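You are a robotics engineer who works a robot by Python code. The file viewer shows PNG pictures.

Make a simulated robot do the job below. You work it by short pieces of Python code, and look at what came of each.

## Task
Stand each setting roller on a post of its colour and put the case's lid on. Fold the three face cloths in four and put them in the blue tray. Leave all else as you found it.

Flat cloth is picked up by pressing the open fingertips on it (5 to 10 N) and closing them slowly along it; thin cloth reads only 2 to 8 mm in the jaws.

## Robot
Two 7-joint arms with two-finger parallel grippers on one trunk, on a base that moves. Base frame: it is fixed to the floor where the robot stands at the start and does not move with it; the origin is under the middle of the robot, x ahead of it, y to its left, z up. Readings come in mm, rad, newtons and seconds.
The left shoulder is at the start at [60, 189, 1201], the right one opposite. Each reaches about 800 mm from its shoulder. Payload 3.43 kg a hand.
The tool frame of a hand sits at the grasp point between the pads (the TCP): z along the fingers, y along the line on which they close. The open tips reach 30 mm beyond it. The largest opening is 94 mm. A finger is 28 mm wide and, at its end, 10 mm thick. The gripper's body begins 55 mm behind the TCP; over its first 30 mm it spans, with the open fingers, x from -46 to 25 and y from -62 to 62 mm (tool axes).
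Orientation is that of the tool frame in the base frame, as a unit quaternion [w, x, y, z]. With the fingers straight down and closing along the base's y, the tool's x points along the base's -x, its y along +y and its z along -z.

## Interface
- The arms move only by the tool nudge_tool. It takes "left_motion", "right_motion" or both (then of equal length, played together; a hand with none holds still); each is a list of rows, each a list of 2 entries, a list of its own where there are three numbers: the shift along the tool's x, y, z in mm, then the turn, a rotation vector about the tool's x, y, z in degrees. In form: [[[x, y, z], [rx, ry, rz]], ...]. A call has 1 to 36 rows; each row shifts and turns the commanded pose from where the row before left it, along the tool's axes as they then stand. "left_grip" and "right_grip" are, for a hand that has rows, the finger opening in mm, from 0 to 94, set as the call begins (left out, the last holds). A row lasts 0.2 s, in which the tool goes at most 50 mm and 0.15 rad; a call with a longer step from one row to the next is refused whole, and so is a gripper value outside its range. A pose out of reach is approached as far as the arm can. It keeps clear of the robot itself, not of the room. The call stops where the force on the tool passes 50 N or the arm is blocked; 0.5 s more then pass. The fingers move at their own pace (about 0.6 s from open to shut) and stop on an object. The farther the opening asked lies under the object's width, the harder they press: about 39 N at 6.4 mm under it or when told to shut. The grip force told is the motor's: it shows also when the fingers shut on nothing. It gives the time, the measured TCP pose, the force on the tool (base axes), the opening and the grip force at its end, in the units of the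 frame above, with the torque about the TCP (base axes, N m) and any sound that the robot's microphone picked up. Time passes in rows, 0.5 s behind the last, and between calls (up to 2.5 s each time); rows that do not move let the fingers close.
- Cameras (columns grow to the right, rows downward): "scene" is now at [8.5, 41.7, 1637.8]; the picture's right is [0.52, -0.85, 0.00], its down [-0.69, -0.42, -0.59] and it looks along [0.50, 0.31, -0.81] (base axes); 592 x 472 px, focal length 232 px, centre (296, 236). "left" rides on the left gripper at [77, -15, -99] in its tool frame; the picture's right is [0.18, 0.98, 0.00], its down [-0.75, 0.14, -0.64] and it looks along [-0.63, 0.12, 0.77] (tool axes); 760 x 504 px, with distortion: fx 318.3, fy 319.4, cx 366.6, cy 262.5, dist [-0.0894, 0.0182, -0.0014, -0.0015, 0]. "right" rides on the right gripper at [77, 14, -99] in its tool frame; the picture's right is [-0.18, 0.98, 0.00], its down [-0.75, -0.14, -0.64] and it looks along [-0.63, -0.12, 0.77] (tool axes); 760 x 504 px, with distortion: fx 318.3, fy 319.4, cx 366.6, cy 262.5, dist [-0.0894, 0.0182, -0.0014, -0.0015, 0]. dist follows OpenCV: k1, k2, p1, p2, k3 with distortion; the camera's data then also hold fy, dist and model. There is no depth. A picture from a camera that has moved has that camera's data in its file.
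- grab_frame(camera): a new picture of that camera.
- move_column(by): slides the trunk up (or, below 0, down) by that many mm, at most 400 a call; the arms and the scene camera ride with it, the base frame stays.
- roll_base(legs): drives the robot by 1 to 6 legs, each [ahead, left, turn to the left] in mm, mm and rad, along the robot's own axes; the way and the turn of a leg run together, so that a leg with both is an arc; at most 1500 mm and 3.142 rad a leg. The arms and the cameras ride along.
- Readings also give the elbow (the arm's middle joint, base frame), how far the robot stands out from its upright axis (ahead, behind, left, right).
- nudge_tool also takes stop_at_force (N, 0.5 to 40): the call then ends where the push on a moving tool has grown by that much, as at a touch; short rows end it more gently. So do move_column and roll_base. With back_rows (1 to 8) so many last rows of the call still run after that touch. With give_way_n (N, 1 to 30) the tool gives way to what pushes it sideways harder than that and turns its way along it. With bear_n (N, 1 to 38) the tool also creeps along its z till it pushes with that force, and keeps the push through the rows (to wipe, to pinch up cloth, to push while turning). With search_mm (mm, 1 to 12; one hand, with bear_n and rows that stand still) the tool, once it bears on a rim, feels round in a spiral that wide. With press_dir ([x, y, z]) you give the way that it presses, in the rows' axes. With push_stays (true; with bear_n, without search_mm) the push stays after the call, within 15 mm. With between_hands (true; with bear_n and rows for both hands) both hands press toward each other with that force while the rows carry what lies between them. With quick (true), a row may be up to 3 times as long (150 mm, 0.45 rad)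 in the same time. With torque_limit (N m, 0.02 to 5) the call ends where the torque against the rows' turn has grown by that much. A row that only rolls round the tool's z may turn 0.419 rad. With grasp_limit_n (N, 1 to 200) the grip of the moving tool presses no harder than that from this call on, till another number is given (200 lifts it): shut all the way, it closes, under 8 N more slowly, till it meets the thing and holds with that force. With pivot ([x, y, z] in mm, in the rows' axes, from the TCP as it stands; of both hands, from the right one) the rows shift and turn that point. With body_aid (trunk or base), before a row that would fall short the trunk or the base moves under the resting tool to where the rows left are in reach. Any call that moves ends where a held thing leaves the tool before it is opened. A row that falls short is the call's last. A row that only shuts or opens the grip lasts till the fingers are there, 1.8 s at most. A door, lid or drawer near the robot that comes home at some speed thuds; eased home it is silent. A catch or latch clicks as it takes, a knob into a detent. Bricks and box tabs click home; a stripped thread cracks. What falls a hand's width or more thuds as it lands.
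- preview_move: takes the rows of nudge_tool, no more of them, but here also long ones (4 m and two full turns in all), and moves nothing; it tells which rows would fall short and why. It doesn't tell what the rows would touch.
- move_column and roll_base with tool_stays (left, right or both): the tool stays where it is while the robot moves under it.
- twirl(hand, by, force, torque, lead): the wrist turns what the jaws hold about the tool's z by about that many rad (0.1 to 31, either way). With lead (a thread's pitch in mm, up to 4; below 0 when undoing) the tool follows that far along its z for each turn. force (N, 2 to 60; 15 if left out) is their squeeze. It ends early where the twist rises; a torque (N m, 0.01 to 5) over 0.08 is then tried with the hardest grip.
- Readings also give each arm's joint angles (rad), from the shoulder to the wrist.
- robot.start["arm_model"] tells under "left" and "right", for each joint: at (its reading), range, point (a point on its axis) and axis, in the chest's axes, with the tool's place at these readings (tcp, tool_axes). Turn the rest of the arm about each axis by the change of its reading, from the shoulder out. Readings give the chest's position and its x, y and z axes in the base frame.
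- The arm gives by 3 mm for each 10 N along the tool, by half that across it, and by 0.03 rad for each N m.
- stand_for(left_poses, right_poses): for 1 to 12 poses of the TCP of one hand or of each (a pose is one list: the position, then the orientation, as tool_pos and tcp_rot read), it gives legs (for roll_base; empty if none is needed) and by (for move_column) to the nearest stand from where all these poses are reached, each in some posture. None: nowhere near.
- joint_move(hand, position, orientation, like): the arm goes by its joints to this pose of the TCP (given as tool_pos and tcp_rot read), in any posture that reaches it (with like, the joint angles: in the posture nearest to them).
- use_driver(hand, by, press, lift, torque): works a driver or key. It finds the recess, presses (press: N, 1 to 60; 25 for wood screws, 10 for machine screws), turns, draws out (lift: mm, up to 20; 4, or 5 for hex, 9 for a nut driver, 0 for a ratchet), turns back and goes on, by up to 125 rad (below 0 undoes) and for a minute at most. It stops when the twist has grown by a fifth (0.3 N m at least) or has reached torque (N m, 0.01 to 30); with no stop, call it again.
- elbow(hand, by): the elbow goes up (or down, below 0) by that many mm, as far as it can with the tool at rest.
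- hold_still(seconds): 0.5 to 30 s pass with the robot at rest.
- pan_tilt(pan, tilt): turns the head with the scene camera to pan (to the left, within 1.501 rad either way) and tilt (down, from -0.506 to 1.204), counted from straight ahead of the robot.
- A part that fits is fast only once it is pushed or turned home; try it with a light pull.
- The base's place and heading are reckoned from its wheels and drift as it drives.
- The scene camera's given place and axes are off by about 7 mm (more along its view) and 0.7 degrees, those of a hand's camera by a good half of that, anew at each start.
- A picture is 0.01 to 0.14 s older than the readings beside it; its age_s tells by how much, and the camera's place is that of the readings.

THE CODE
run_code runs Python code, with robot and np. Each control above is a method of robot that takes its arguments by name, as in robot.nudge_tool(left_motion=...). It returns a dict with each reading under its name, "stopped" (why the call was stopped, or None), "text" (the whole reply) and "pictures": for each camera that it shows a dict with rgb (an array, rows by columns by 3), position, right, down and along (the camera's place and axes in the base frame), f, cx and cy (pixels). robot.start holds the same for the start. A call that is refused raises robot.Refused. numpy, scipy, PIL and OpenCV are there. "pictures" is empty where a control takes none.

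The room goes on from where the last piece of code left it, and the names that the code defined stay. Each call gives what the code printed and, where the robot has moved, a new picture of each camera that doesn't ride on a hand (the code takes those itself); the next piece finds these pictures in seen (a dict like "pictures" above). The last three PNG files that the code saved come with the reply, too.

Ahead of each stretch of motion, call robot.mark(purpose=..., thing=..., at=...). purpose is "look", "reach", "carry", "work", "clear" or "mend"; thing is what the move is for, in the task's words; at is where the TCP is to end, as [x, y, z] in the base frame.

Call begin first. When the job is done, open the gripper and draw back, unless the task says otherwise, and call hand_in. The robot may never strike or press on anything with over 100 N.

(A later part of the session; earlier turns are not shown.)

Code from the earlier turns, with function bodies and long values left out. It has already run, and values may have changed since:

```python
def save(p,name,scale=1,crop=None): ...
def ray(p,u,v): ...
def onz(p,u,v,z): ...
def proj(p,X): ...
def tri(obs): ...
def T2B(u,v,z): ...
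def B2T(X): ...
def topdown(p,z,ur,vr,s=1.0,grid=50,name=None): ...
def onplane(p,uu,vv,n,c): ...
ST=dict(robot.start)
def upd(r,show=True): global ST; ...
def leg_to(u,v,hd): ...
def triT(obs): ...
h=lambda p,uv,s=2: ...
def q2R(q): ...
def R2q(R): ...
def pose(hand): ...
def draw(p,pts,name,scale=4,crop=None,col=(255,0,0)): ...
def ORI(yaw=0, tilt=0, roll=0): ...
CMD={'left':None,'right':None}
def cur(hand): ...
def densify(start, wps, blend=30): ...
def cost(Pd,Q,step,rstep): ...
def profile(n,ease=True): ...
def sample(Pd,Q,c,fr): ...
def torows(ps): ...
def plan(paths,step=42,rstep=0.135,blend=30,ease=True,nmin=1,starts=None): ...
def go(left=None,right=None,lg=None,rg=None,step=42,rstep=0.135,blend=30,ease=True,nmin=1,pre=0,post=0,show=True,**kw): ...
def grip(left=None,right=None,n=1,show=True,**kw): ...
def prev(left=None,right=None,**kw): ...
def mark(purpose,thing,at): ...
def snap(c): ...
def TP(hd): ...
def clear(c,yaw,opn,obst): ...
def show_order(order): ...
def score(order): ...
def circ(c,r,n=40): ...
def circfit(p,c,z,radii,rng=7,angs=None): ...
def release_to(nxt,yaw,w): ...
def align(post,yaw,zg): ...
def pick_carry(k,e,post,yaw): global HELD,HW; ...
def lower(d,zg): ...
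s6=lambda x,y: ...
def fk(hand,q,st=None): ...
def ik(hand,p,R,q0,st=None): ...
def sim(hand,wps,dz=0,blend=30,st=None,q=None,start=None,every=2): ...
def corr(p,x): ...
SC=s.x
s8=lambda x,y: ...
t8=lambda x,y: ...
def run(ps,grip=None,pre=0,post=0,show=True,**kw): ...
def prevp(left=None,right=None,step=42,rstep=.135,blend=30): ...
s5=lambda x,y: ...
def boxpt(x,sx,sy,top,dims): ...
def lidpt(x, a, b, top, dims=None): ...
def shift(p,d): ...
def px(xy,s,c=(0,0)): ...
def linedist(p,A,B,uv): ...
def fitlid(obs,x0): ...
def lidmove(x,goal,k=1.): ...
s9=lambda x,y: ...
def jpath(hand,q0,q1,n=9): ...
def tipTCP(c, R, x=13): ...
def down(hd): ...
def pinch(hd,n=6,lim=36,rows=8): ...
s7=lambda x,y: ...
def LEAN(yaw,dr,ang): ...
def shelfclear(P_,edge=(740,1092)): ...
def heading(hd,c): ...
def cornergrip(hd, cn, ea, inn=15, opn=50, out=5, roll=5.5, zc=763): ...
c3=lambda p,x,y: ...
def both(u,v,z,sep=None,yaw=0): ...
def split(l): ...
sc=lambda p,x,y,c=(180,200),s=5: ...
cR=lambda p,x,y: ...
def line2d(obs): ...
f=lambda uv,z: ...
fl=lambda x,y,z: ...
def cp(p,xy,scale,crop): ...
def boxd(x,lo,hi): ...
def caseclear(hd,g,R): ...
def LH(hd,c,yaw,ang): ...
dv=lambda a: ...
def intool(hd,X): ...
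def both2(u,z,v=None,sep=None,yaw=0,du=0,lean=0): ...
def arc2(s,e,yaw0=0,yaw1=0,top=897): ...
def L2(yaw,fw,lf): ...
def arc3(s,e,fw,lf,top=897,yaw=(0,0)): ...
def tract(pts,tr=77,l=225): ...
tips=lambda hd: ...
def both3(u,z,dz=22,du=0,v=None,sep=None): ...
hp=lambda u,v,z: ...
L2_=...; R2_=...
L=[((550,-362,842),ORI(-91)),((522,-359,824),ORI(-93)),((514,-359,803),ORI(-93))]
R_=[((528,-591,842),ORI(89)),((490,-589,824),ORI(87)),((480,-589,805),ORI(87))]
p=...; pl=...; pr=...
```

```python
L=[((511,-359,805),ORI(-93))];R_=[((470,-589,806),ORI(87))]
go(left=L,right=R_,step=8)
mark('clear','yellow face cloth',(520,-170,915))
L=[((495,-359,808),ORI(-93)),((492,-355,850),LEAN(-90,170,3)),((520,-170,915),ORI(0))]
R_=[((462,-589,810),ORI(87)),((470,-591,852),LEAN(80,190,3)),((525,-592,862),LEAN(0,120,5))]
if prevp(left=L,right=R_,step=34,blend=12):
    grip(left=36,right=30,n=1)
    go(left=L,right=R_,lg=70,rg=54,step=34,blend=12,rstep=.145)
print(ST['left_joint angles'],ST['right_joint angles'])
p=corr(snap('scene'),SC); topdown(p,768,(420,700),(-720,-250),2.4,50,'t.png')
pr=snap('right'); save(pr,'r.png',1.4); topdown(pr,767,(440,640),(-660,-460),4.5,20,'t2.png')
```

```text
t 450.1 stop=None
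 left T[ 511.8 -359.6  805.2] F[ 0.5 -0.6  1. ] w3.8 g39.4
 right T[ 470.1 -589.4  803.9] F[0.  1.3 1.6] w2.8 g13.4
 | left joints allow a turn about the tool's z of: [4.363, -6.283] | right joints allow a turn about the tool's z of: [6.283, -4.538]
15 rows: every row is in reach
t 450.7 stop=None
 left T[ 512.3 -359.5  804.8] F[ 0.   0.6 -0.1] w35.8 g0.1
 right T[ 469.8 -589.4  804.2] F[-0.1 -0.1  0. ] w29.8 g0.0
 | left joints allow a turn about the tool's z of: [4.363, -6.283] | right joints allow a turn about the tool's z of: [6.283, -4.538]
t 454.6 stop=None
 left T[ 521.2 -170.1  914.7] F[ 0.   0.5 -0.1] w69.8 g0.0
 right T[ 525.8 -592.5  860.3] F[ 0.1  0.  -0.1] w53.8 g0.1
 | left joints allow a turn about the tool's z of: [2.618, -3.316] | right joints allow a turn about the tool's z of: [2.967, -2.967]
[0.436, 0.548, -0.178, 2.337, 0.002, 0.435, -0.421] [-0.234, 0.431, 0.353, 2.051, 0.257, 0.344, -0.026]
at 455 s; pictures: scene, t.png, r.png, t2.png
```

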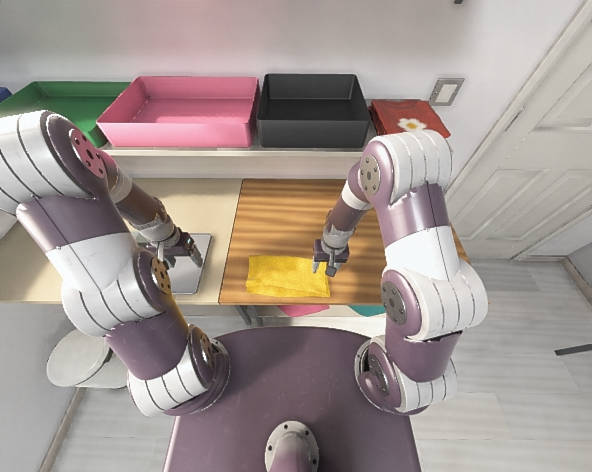

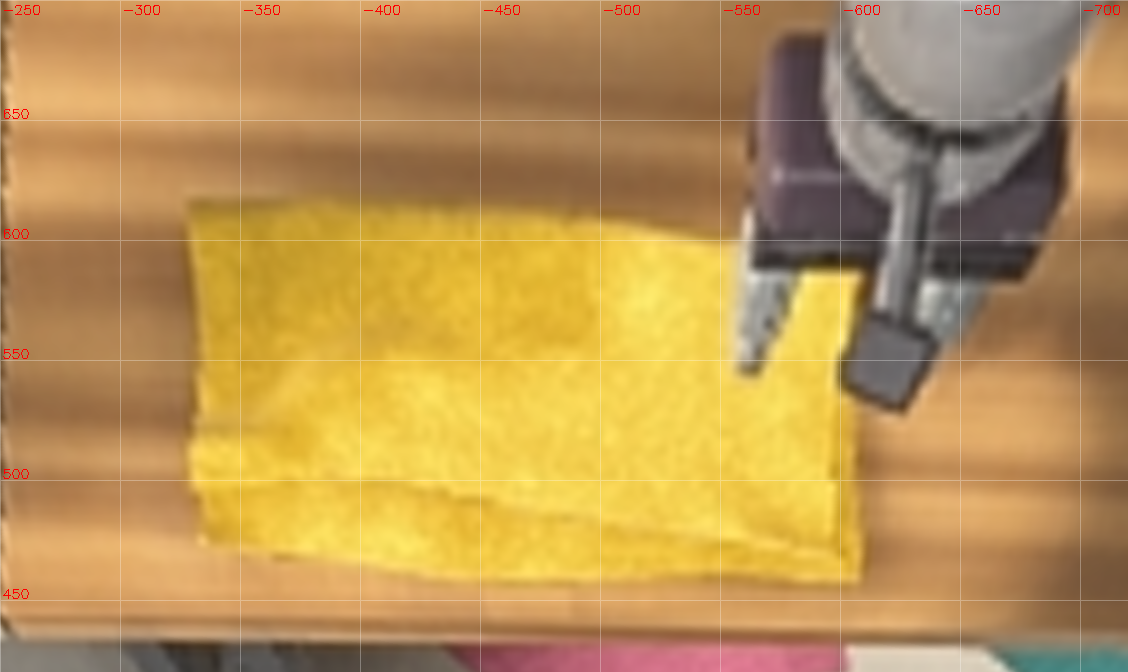

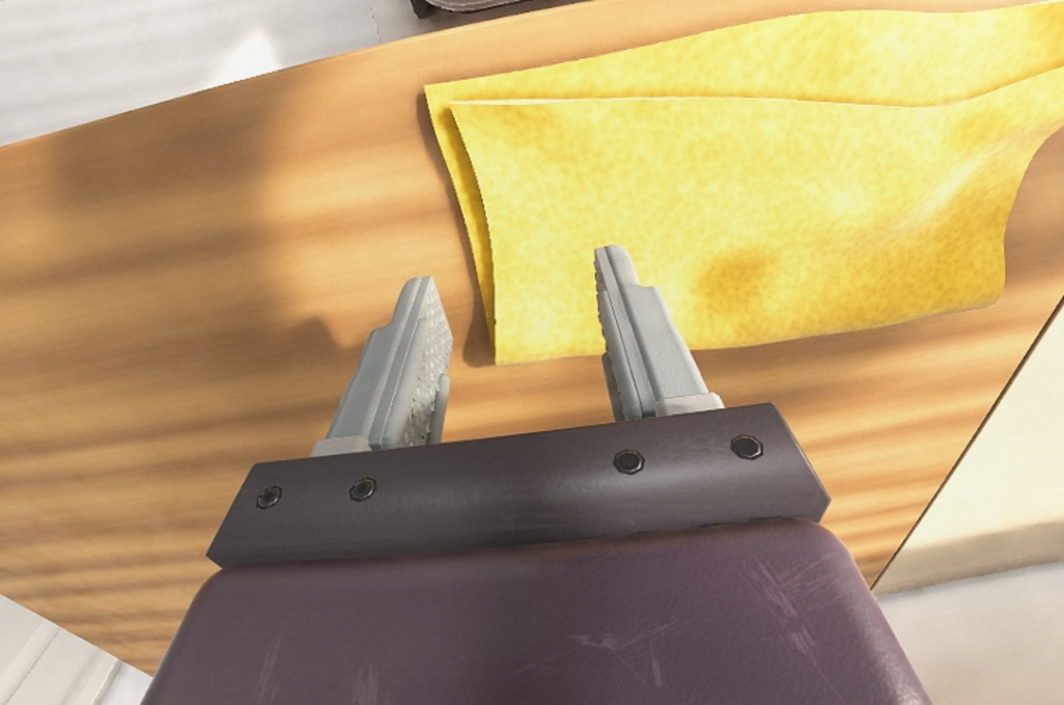

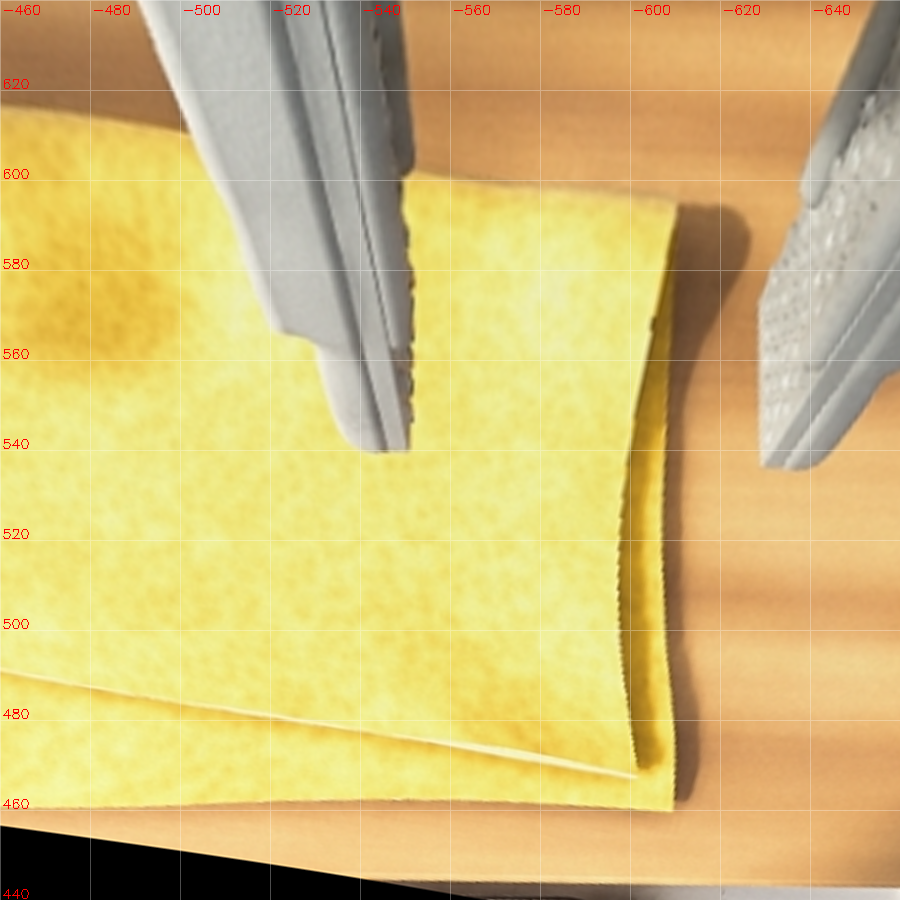

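```python
pl=snap('left'); save(pl,'l.png',3,(0,0,300,330))
save(p,'s.png',11,(238,245,340,305))
save(pr,'r.png',4,(520,0,760,260))
```

```text
at 455 s; pictures: l.png, s.png, r.png
```

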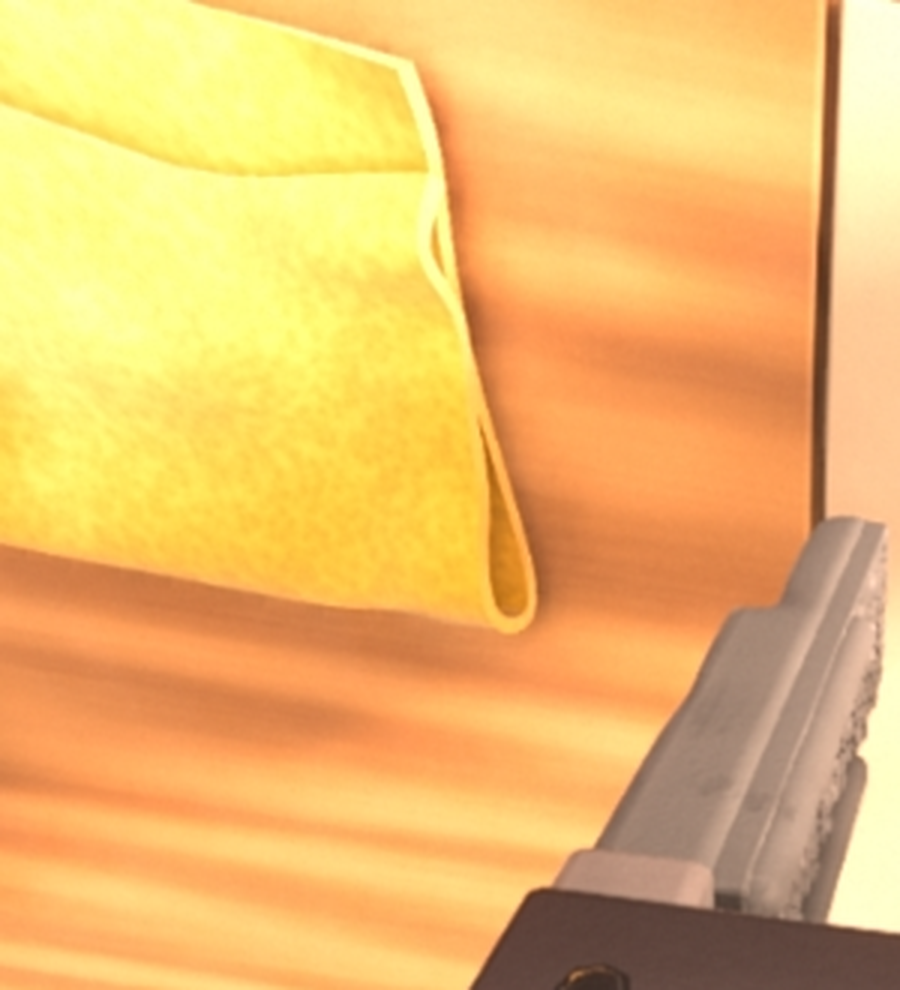

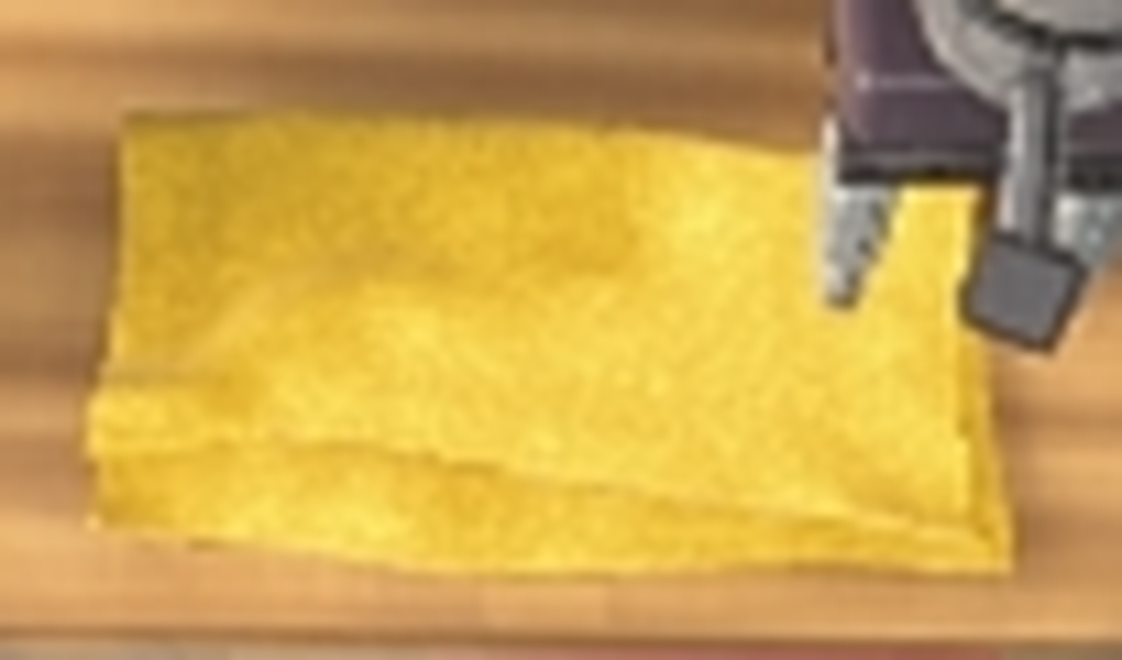

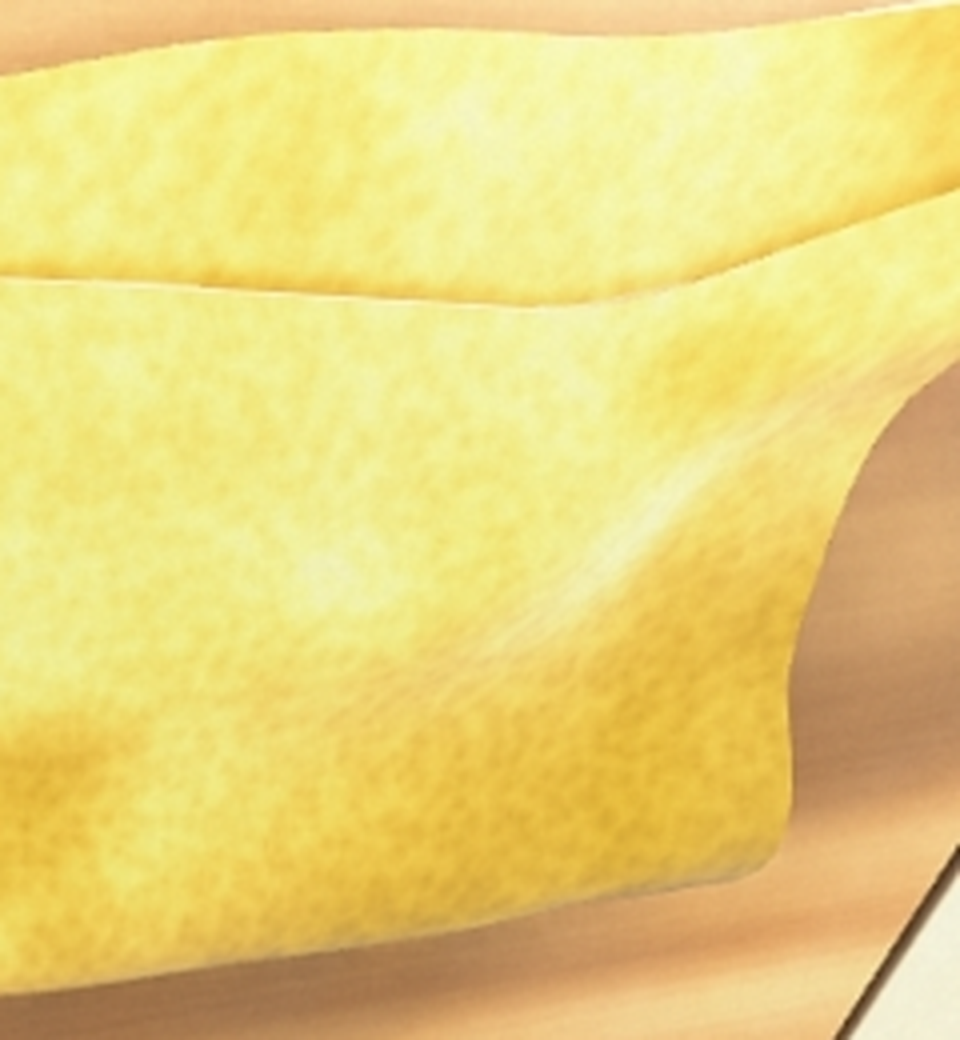

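```python
Rs=LEAN(-18,162,5); g=np.array([524,-410,799.])
W=[(tuple(g+[0,25,55]),Rs),(tuple(g+[0,0,12]),Rs)]
if prevp(left=W+[(tuple(g),Rs),(tuple(g+[-28,0,0]),Rs),(tuple(g+[-28,10,50]),Rs),((521,-200,915),ORI(0))],blend=10):
    mark('work','yellow face cloth',tuple(g+[-28,0,0]))
    go(left=W,blend=15)
    go(left=[(tuple(g+[0,0,-8]),Rs)],step=4,stop_at_force=2.5,ease=False); CMD['left']=None
    t0=TP('left'); R_now=cur('left')[1]
    go(left=[(tuple(t0+[-28,0,0]),R_now)],step=6,ease=False,bear_n=3,press_dir=down('left')); CMD['left']=None
    print(ST['left_joint angles'])
    pl=snap('left'); save(pl,'l.png',1.4)
    pr=snap('right'); save(pr,'r.png',1.4)
    p=corr(snap('scene'),SC); topdown(p,768,(410,690),(-720,-250),2.4,50,'t.png')
```

```text
15 rows: every row is in reach
t 456.8 stop=None
 left T[ 525.  -410.9  811. ] F[-0.2  0.5  0.2] w69.8 g0.1
 right T[ 524.9 -593.5  860. ] F[ 0.1  0.  -0.1] w53.8 g0.0
 | left joints allow a turn about the tool's z of: [2.967, -2.967]
t 458.3 stop=stopped in row 5 (left hand): the force on the tool changed by as much as was asked; the commanded pose now lies on the row's line, as far along as the tool got
 left T[ 525.3 -410.7  798.2] F[0.1 1.  1.9] w69.8 g0.2
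 right T[ 525.3 -593.4  859.8] F[ 0.   0.  -0.1] w53.8 g0.1
 | left joints allow a turn about the tool's z of: [2.967, -2.967] | stopped in row 5 (left hand): the force on the tool changed by as much as was asked; the commanded pose now lies on the row's line, as far along as the tool got
t 459.7 stop=None
 left T[ 497.5 -410.7  798.3] F[0.9 0.9 2.2] w69.8 g0.0
 right T[ 525.1 -593.6  859.9] F[ 0.1  0.  -0.1] w53.8 g0.1
 | left joints allow a turn about the tool's z of: [2.967, -2.967]
[-0.375, 0.831, 0.035, 2.239, 0.033, 0.122, 0.042]
at 460 s; pictures: scene, l.png, r.png, t.png
```

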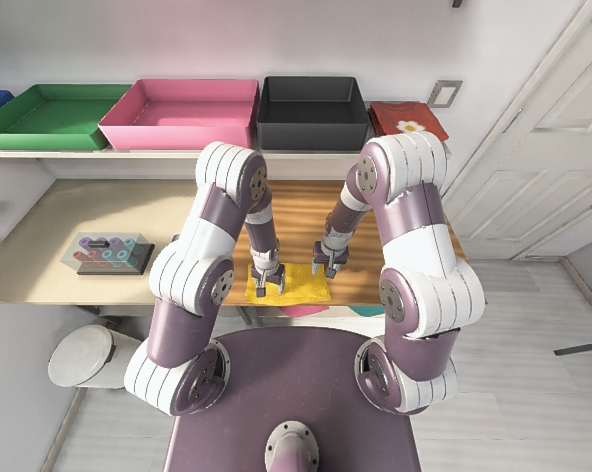

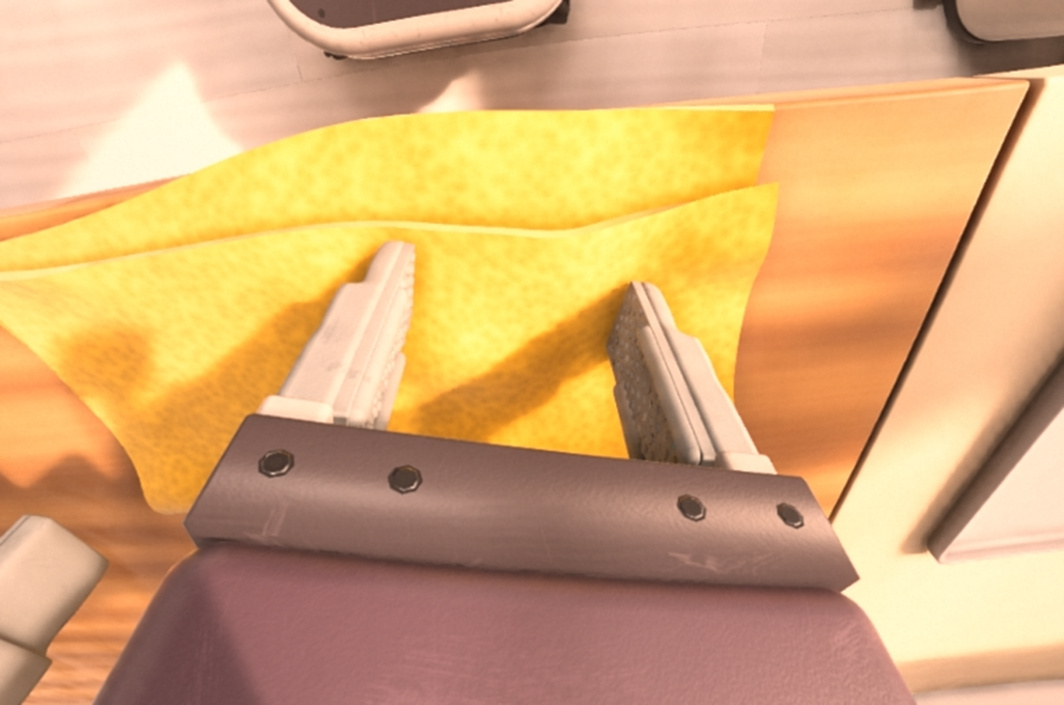

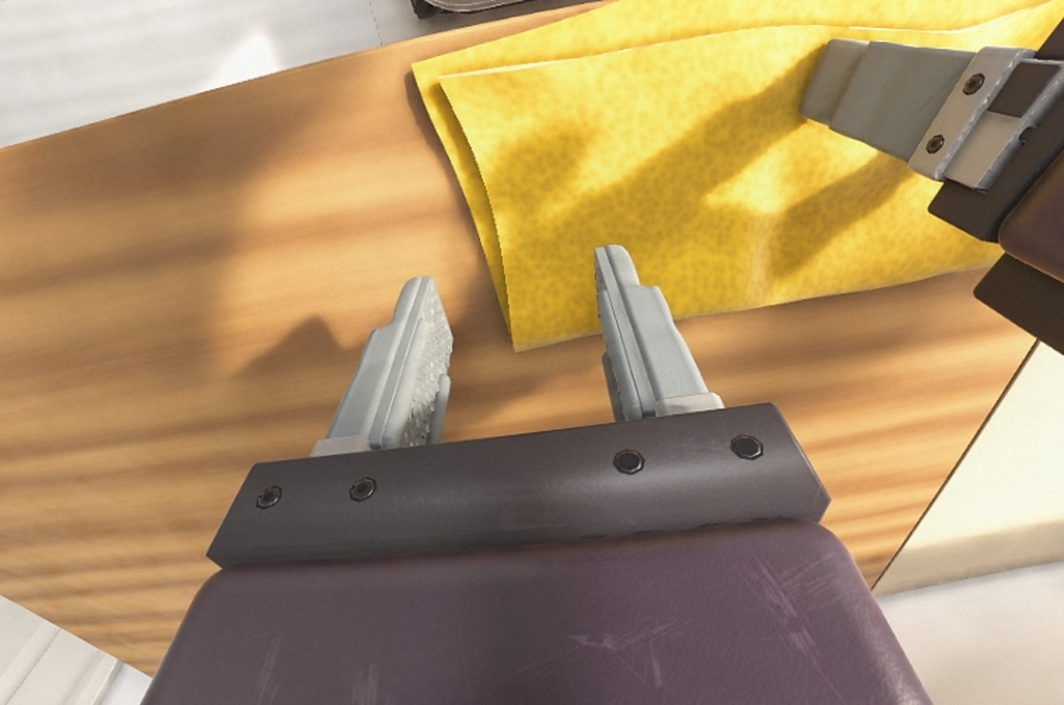

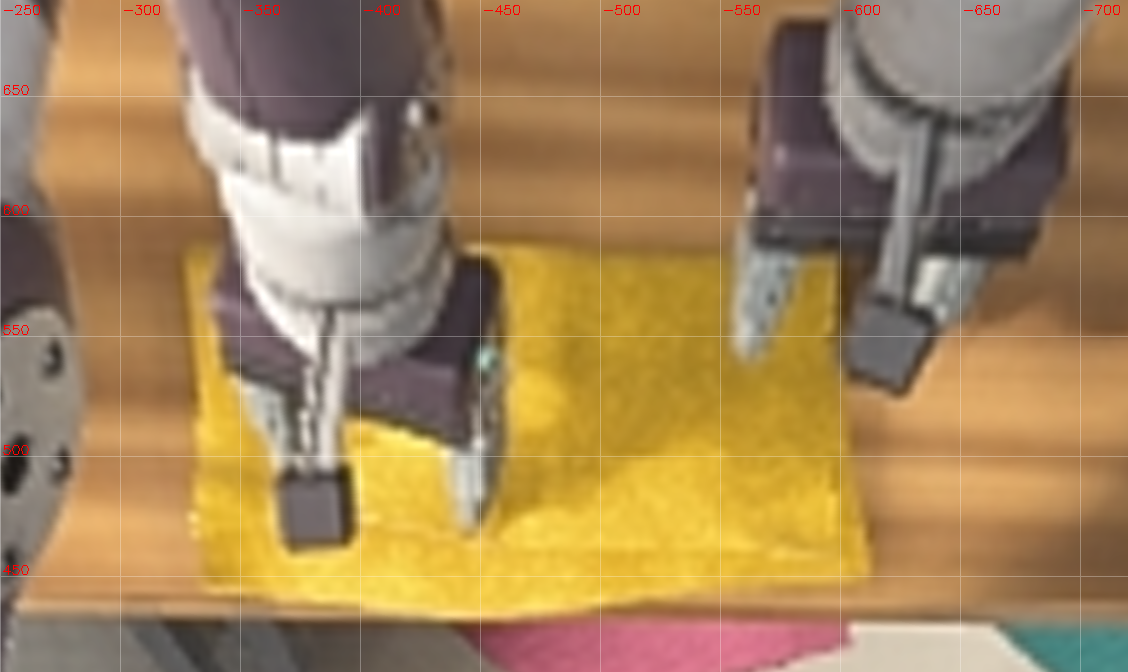

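```python
c=(516,-583,764); Rr=LEAN(5,95,8); gr=tipTCP(c,Rr,0); print(gr)
L=[(tuple(TP('left')+[0,5,45]),LEAN(-15,162,6)),((515,-165,915),ORI(0))]
R_=[(tuple(gr+[0,0,18]),Rr)]
if prevp(left=L,right=R_,blend=15):
    mark('reach','yellow face cloth',tuple(gr))
    go(left=L,right=R_,rg=56,blend=15)
    print(ST['right_joint angles'])
    pr=snap('right'); save(pr,'r.png',1.4); topdown(pr,766,(430,630),(-660,-460),4.5,20,'t2.png')
    p=corr(snap('scene'),SC); topdown(p,768,(410,690),(-720,-250),2.4,50,'t.png')
W=arc3(gr,(516,-372,820),(0,0,0,0,0,0),(6,2,-4,-11,-16,-18),yaw=(5,3)); sim('right',W,every=2,blend=15); prevp(right=[(tuple(gr+[0,0,4]),Rr)]+W,step=24,blend=15)
```

```text
[ 516.4 -587.2  793.7]
9 rows: every row is in reach
t 462.7 stop=None
 left T[ 514.7 -164.4  914.3] F[ 0.4  0.6 -0.1] w69.8 g0.0
 right T[ 515.9 -588.1  810. ] F[-0.2  0.1  0.2] w56.8 g0.0
 | left joints allow a turn about the tool's z of: [2.443, -3.316] | right joints allow a turn about the tool's z of: [4.189, -2.793]
[-0.22, 0.412, 0.691, 1.869, 0.728, 0.208, -0.599]
[ 516.4 -587.2  811.7] err 0 q [-22  41  69 187  73  21 -60] elb [ 439.6 -632.2 1275.1] wr [ 518.8 -615.5 1014.7] shelf 183
[ 516.3 -548.5  862.2] err 0 q [-39  41  42 202  23  27   7] elb [ 413.2 -602.8 1315.9] wr [ 516.2 -562.  1066.7] shelf 177
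[ 516.2 -475.2  894.4] err 0 q [-66  46  31 187 -12  55  68] elb [ 388.7 -554.2 1320.1] wr [ 516.1 -458.8 1098.7] shelf 176
[ 516.1 -402.6  858.5] err 0 q [-85  74  25 157 -23  77  96] elb [ 397.  -485.8 1264.5] wr [ 516.  -354.  1057.6] shelf 179
[ 516. -372.  820.] err 0 q [-92  94  21 138 -25  88 104] elb [ 401.9 -452.7 1216.4] wr [ 516.  -308.7 1015. ] shelf 189
14 rows: every row is in reach
at 463 s; pictures: scene, r.png, t2.png, t.png
```

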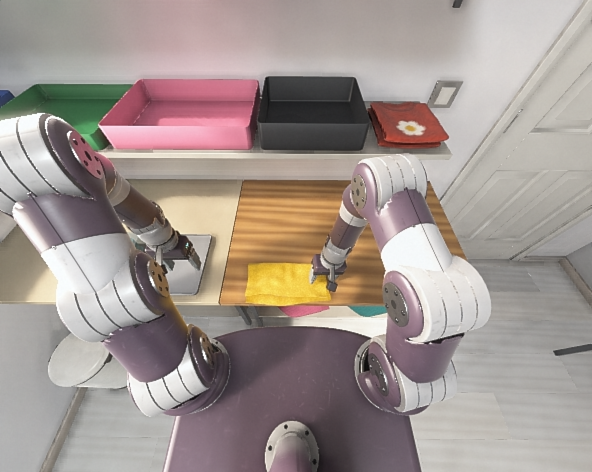

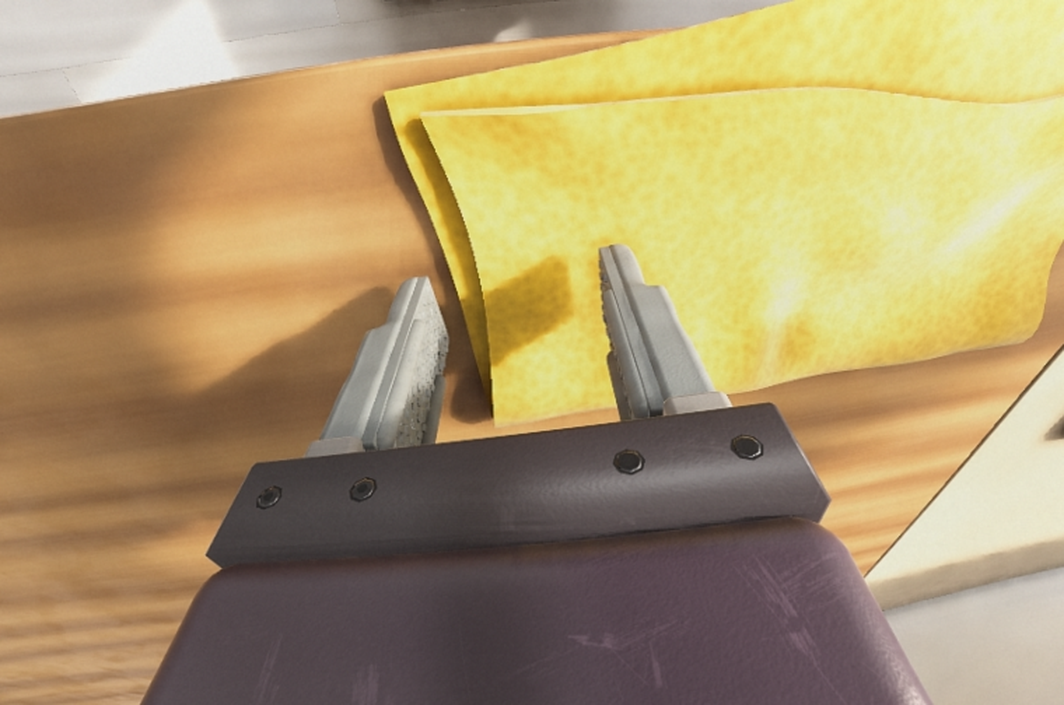

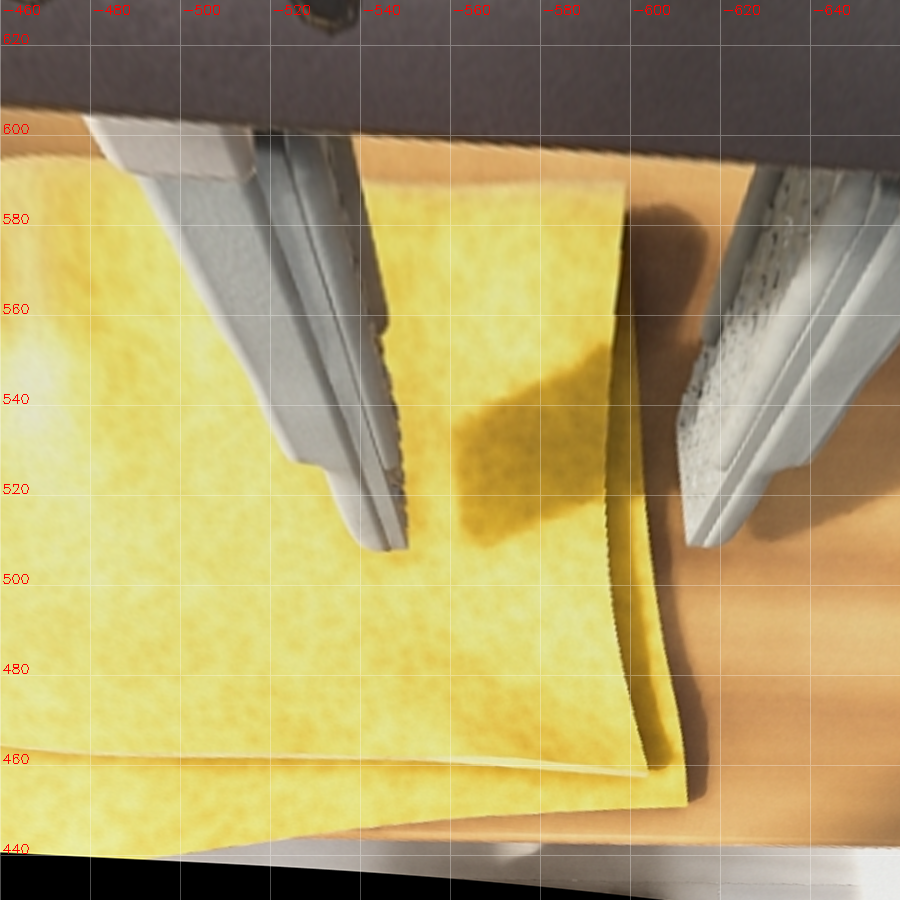

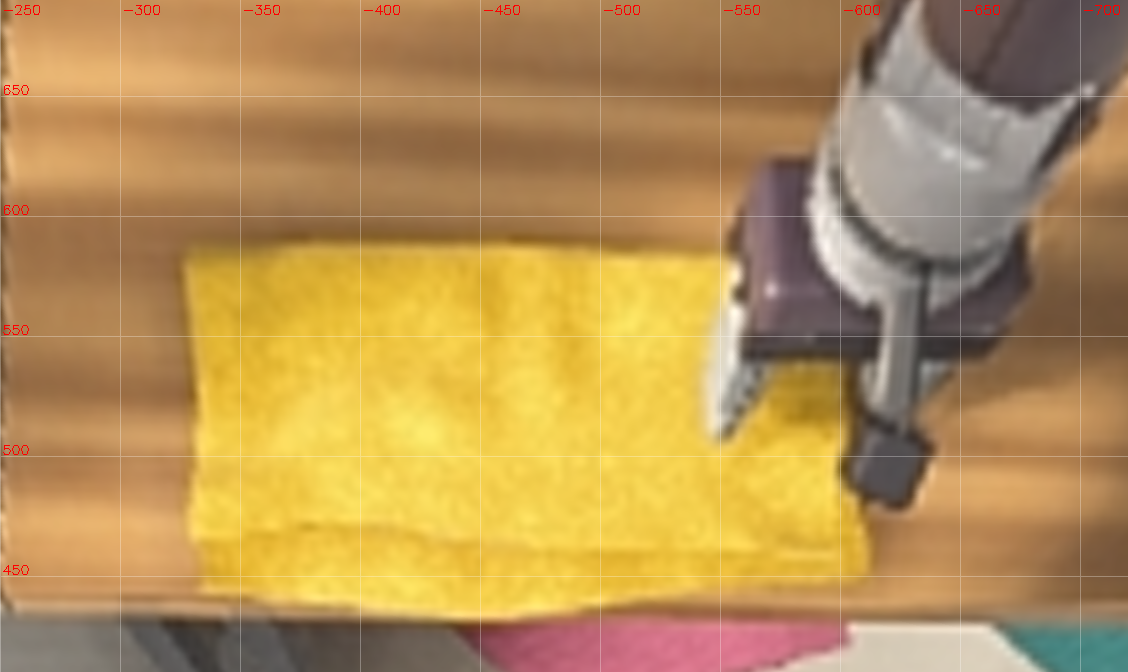

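```python
go(right=[(tuple(gr+[2,1,-5]),Rr)],step=4,stop_at_force=4,ease=False)
r=pinch('right',n=6,lim=200)
pr=snap('right'); save(pr,'r0.png',2,(150,20,600,330))
W=arc3(TP('right'),(518,-376,820),(0,0,0,0,0,0),(6,2,-4,-11,-16,-18),yaw=(5,3))
if ST['right_gripper_width']>6 and prevp(right=W,step=24,blend=15):
    mark('work','yellow face cloth',(518,-376,820))
    go(right=W[:4],step=24,blend=15)
    pr=snap('right'); save(pr,'r.png',1.4); topdown(pr,770,(420,630),(-520,-310),4.5,20,'t2.png')
```

```text
t 464.2 stop=stopped in row 5 (right hand): the force on the tool changed by as much as was asked; the commanded pose now lies on the row's line, as far along as the tool got
 left T[ 514.7 -164.6  914. ] F[0.1 0.7 0.3] w69.8 g0.0
 right T[ 516.7 -587.5  797.4] F[-0.2  0.5  0.4] w56.8 g0.2
 | right joints allow a turn about the tool's z of: [4.538, -2.793] | stopped in row 5 (right hand): the force on the tool changed by as much as was asked; the commanded pose now lies on the row's line, as far along as the tool got
t 466.9 stop=None
 left T[ 514.7 -164.3  913.9] F[-0.1  0.9  0.2] w69.8 g0.0
 right T[ 517.7 -587.4  796.8] F[-1.   0.4  5.9] w11.2 g39.0
 | right joints allow a turn about the tool's z of: [4.538, -2.793]
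14 rows: every row is in reach
t 469.5 stop=None
 left T[ 514.6 -164.2  913.9] F[0.1 0.8 0.1] w69.8 g0.1
 right T[ 517.1 -426.1  875.4] F[-0.3 -0.4  0. ] w10.6 g37.1
 | right joints allow a turn about the tool's z of: [2.094, -3.84]
at 469 s; pictures: scene, r0.png, r.png, t2.png
```

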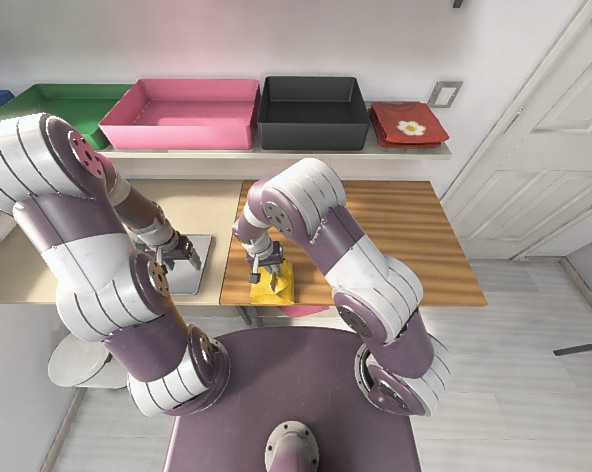

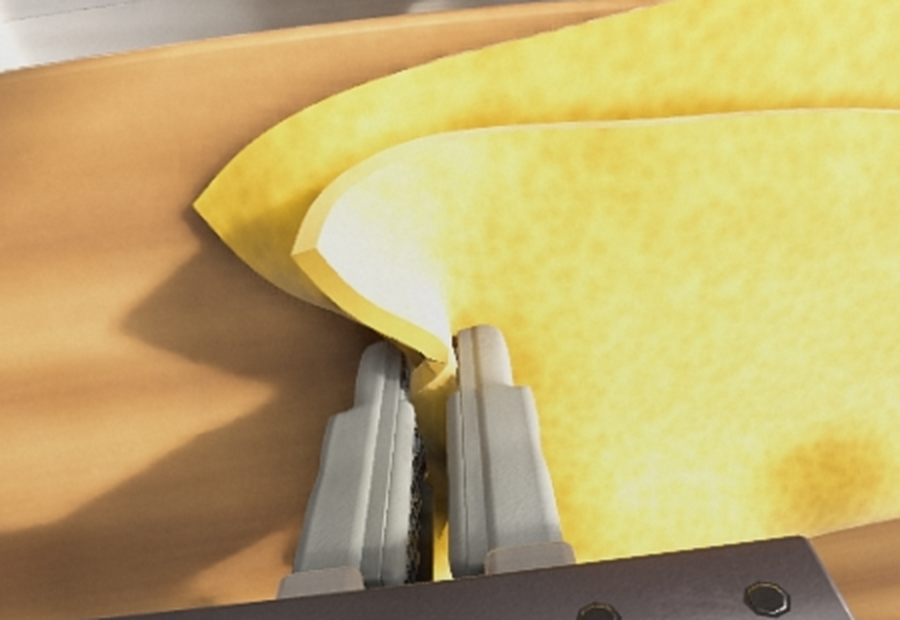

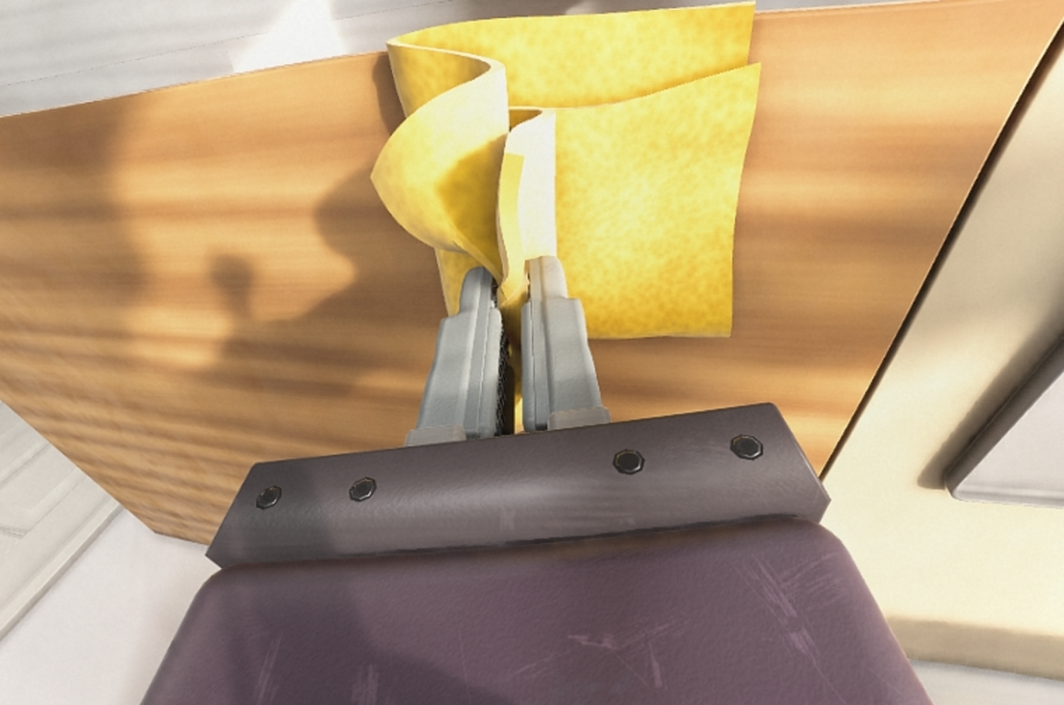

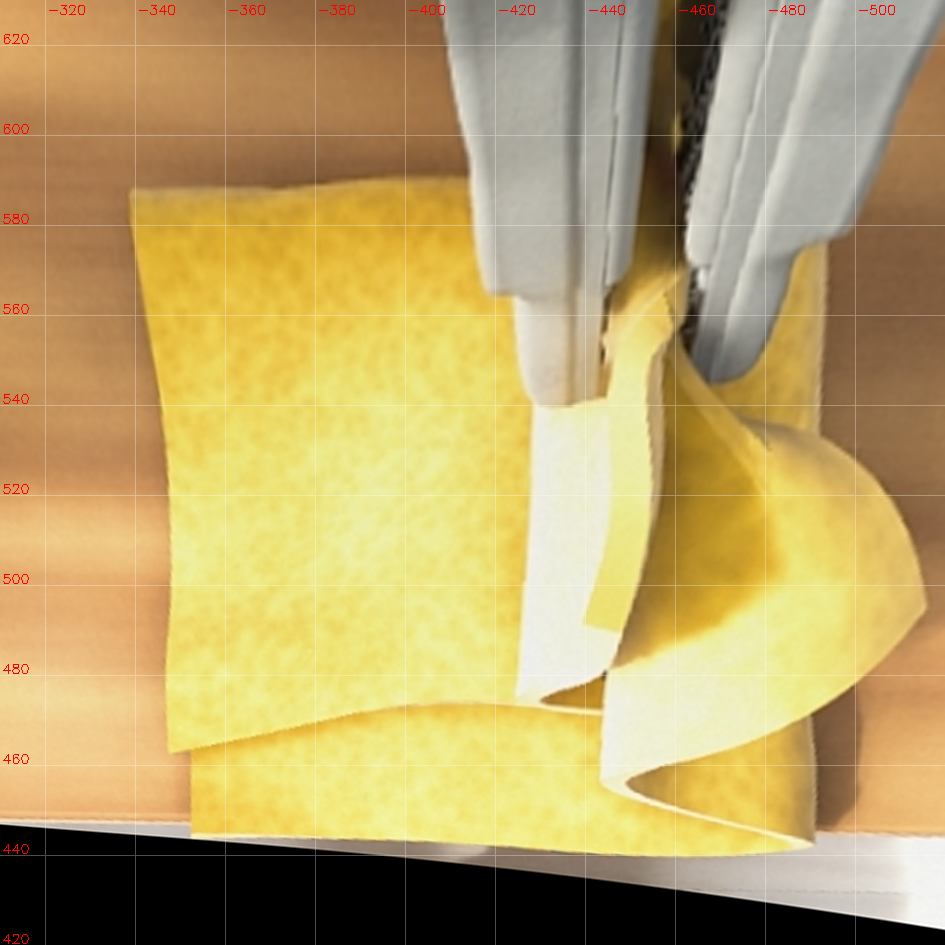

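```python
R_=[((518,-388,846),L2(3,0,-16)),((518,-374,820),L2(3,0,-18))]
if prevp(right=R_,step=18,blend=12):
    go(right=R_,step=18,blend=12)
pr=snap('right'); save(pr,'r.png',3,(150,0,520,310)); topdown(pr,775,(420,630),(-520,-310),4.5,20,'t2.png')
pl=snap('left'); save(pl,'l.png',3,(0,0,330,330))
```

```text
6 rows: every row is in reach
t 471.1 stop=None
 left T[ 514.7 -164.1  913.9] F[0.1 0.7 0.1] w69.8 g0.0
 right T[ 517.6 -373.7  817.6] F[-0.6 -0.9 -0.1] w10.6 g36.7
 | right joints allow a turn about the tool's z of: [1.92, -4.014]
at 471 s; pictures: scene, r.png, t2.png, l.png
```

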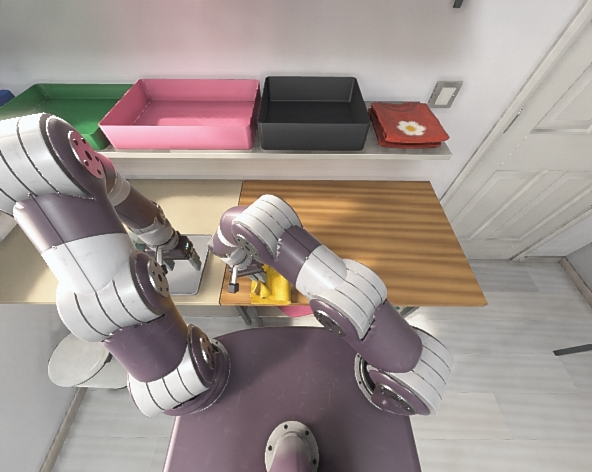

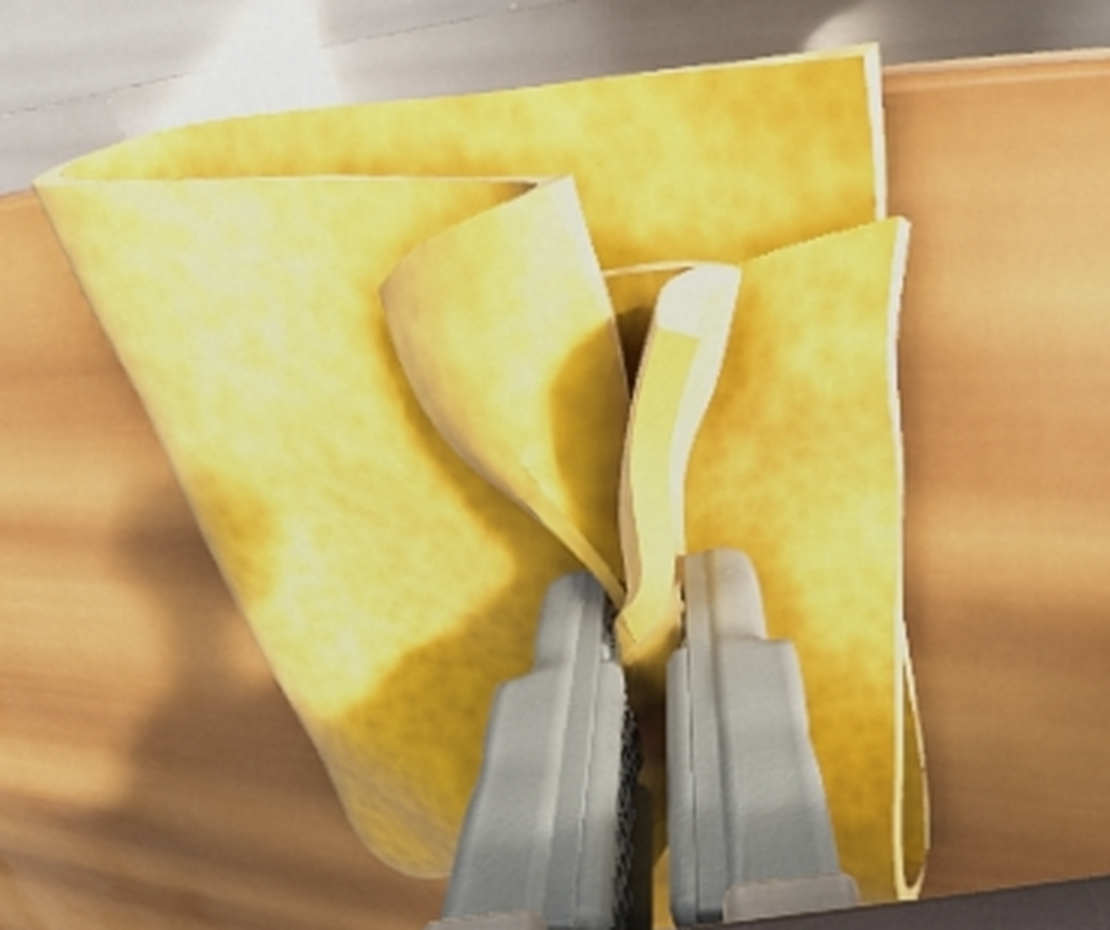

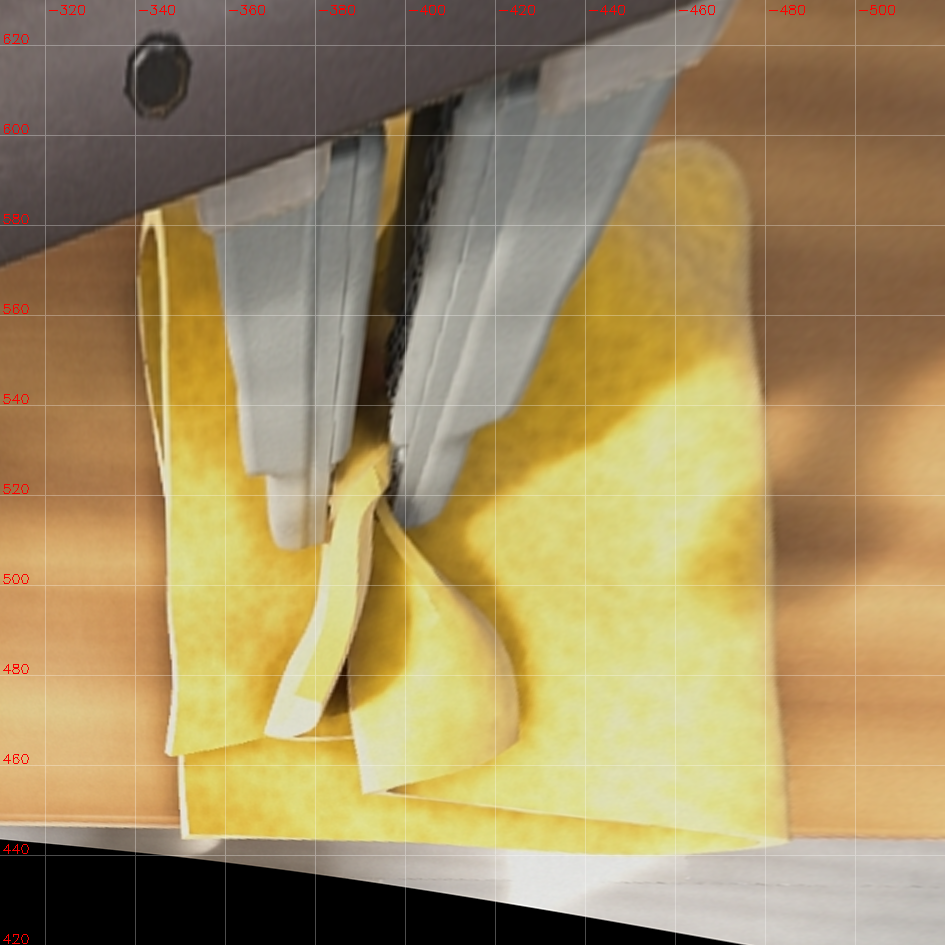

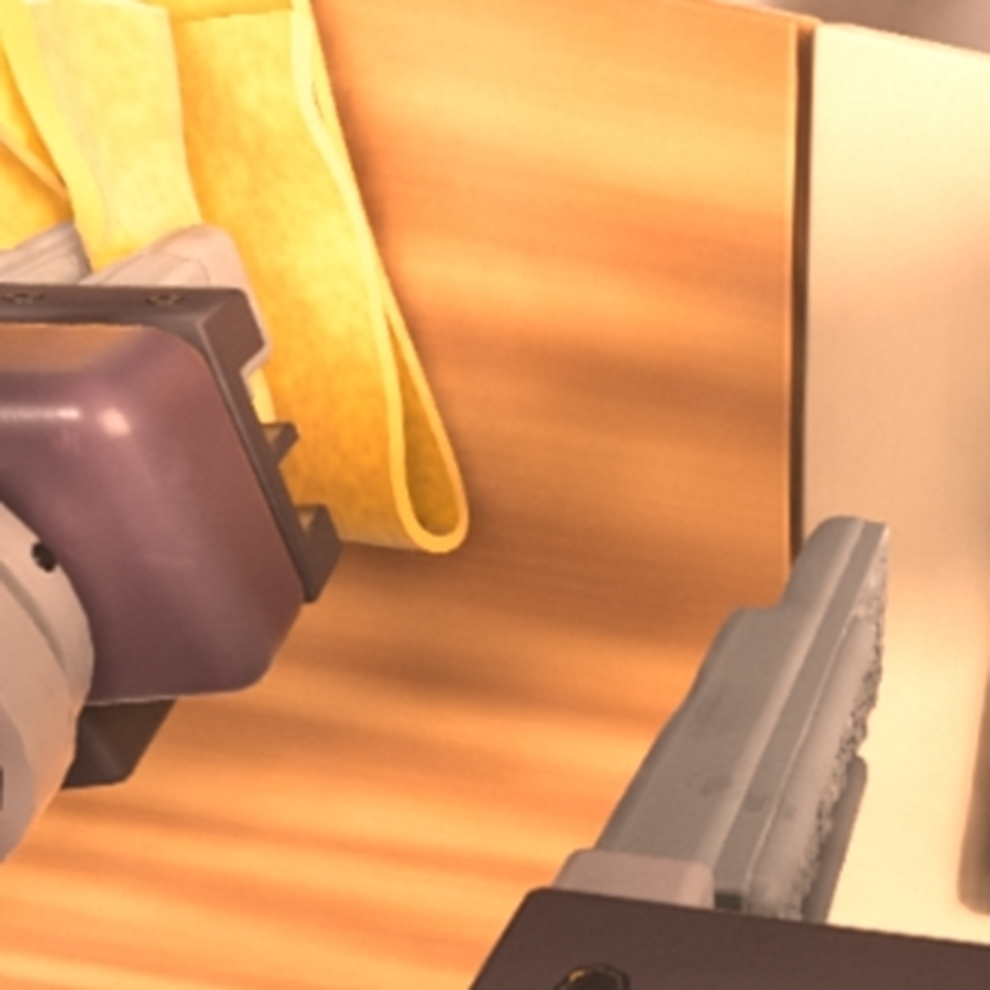

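```python
R_=[((514,-366,816),L2(3,0,-12)),((503,-326,815),L2(3,0,-5)),((503,-316,864),L2(3,0,-4)),((520,-450,915),L2(10,0,0)),((520,-640,915),ORI(20))]
if prevp(right=R_,step=28,blend=12):
    mark('clear','yellow face cloth',R_[-1][0])
    go(right=R_,rg=56,pre=2,step=28,blend=12)
print(ST['right_joint angles'])
p=corr(snap('scene'),SC); topdown(p,775,(410,630),(-520,-280),4,20,'t2.png')
pl=snap('left'); save(pl,'l.png',3,(0,0,330,330))
pr=snap('right'); save(pr,'r.png',1.5)
```

```text
17 rows: every row is in reach
t 476.2 stop=None
 left T[ 514.6 -164.5  914. ] F[-0.1  0.8 -0.1] w69.8 g0.1
 right T[ 518.8 -639.9  913.1] F[-0.3  0.   0. ] w55.7 g0.1
 | right joints allow a turn about the tool's z of: [3.142, -2.793]
[-0.145, 0.305, 0.255, 2.192, -0.01, 0.387, -0.211]
at 476 s; pictures: scene, t2.png, l.png, r.png
```

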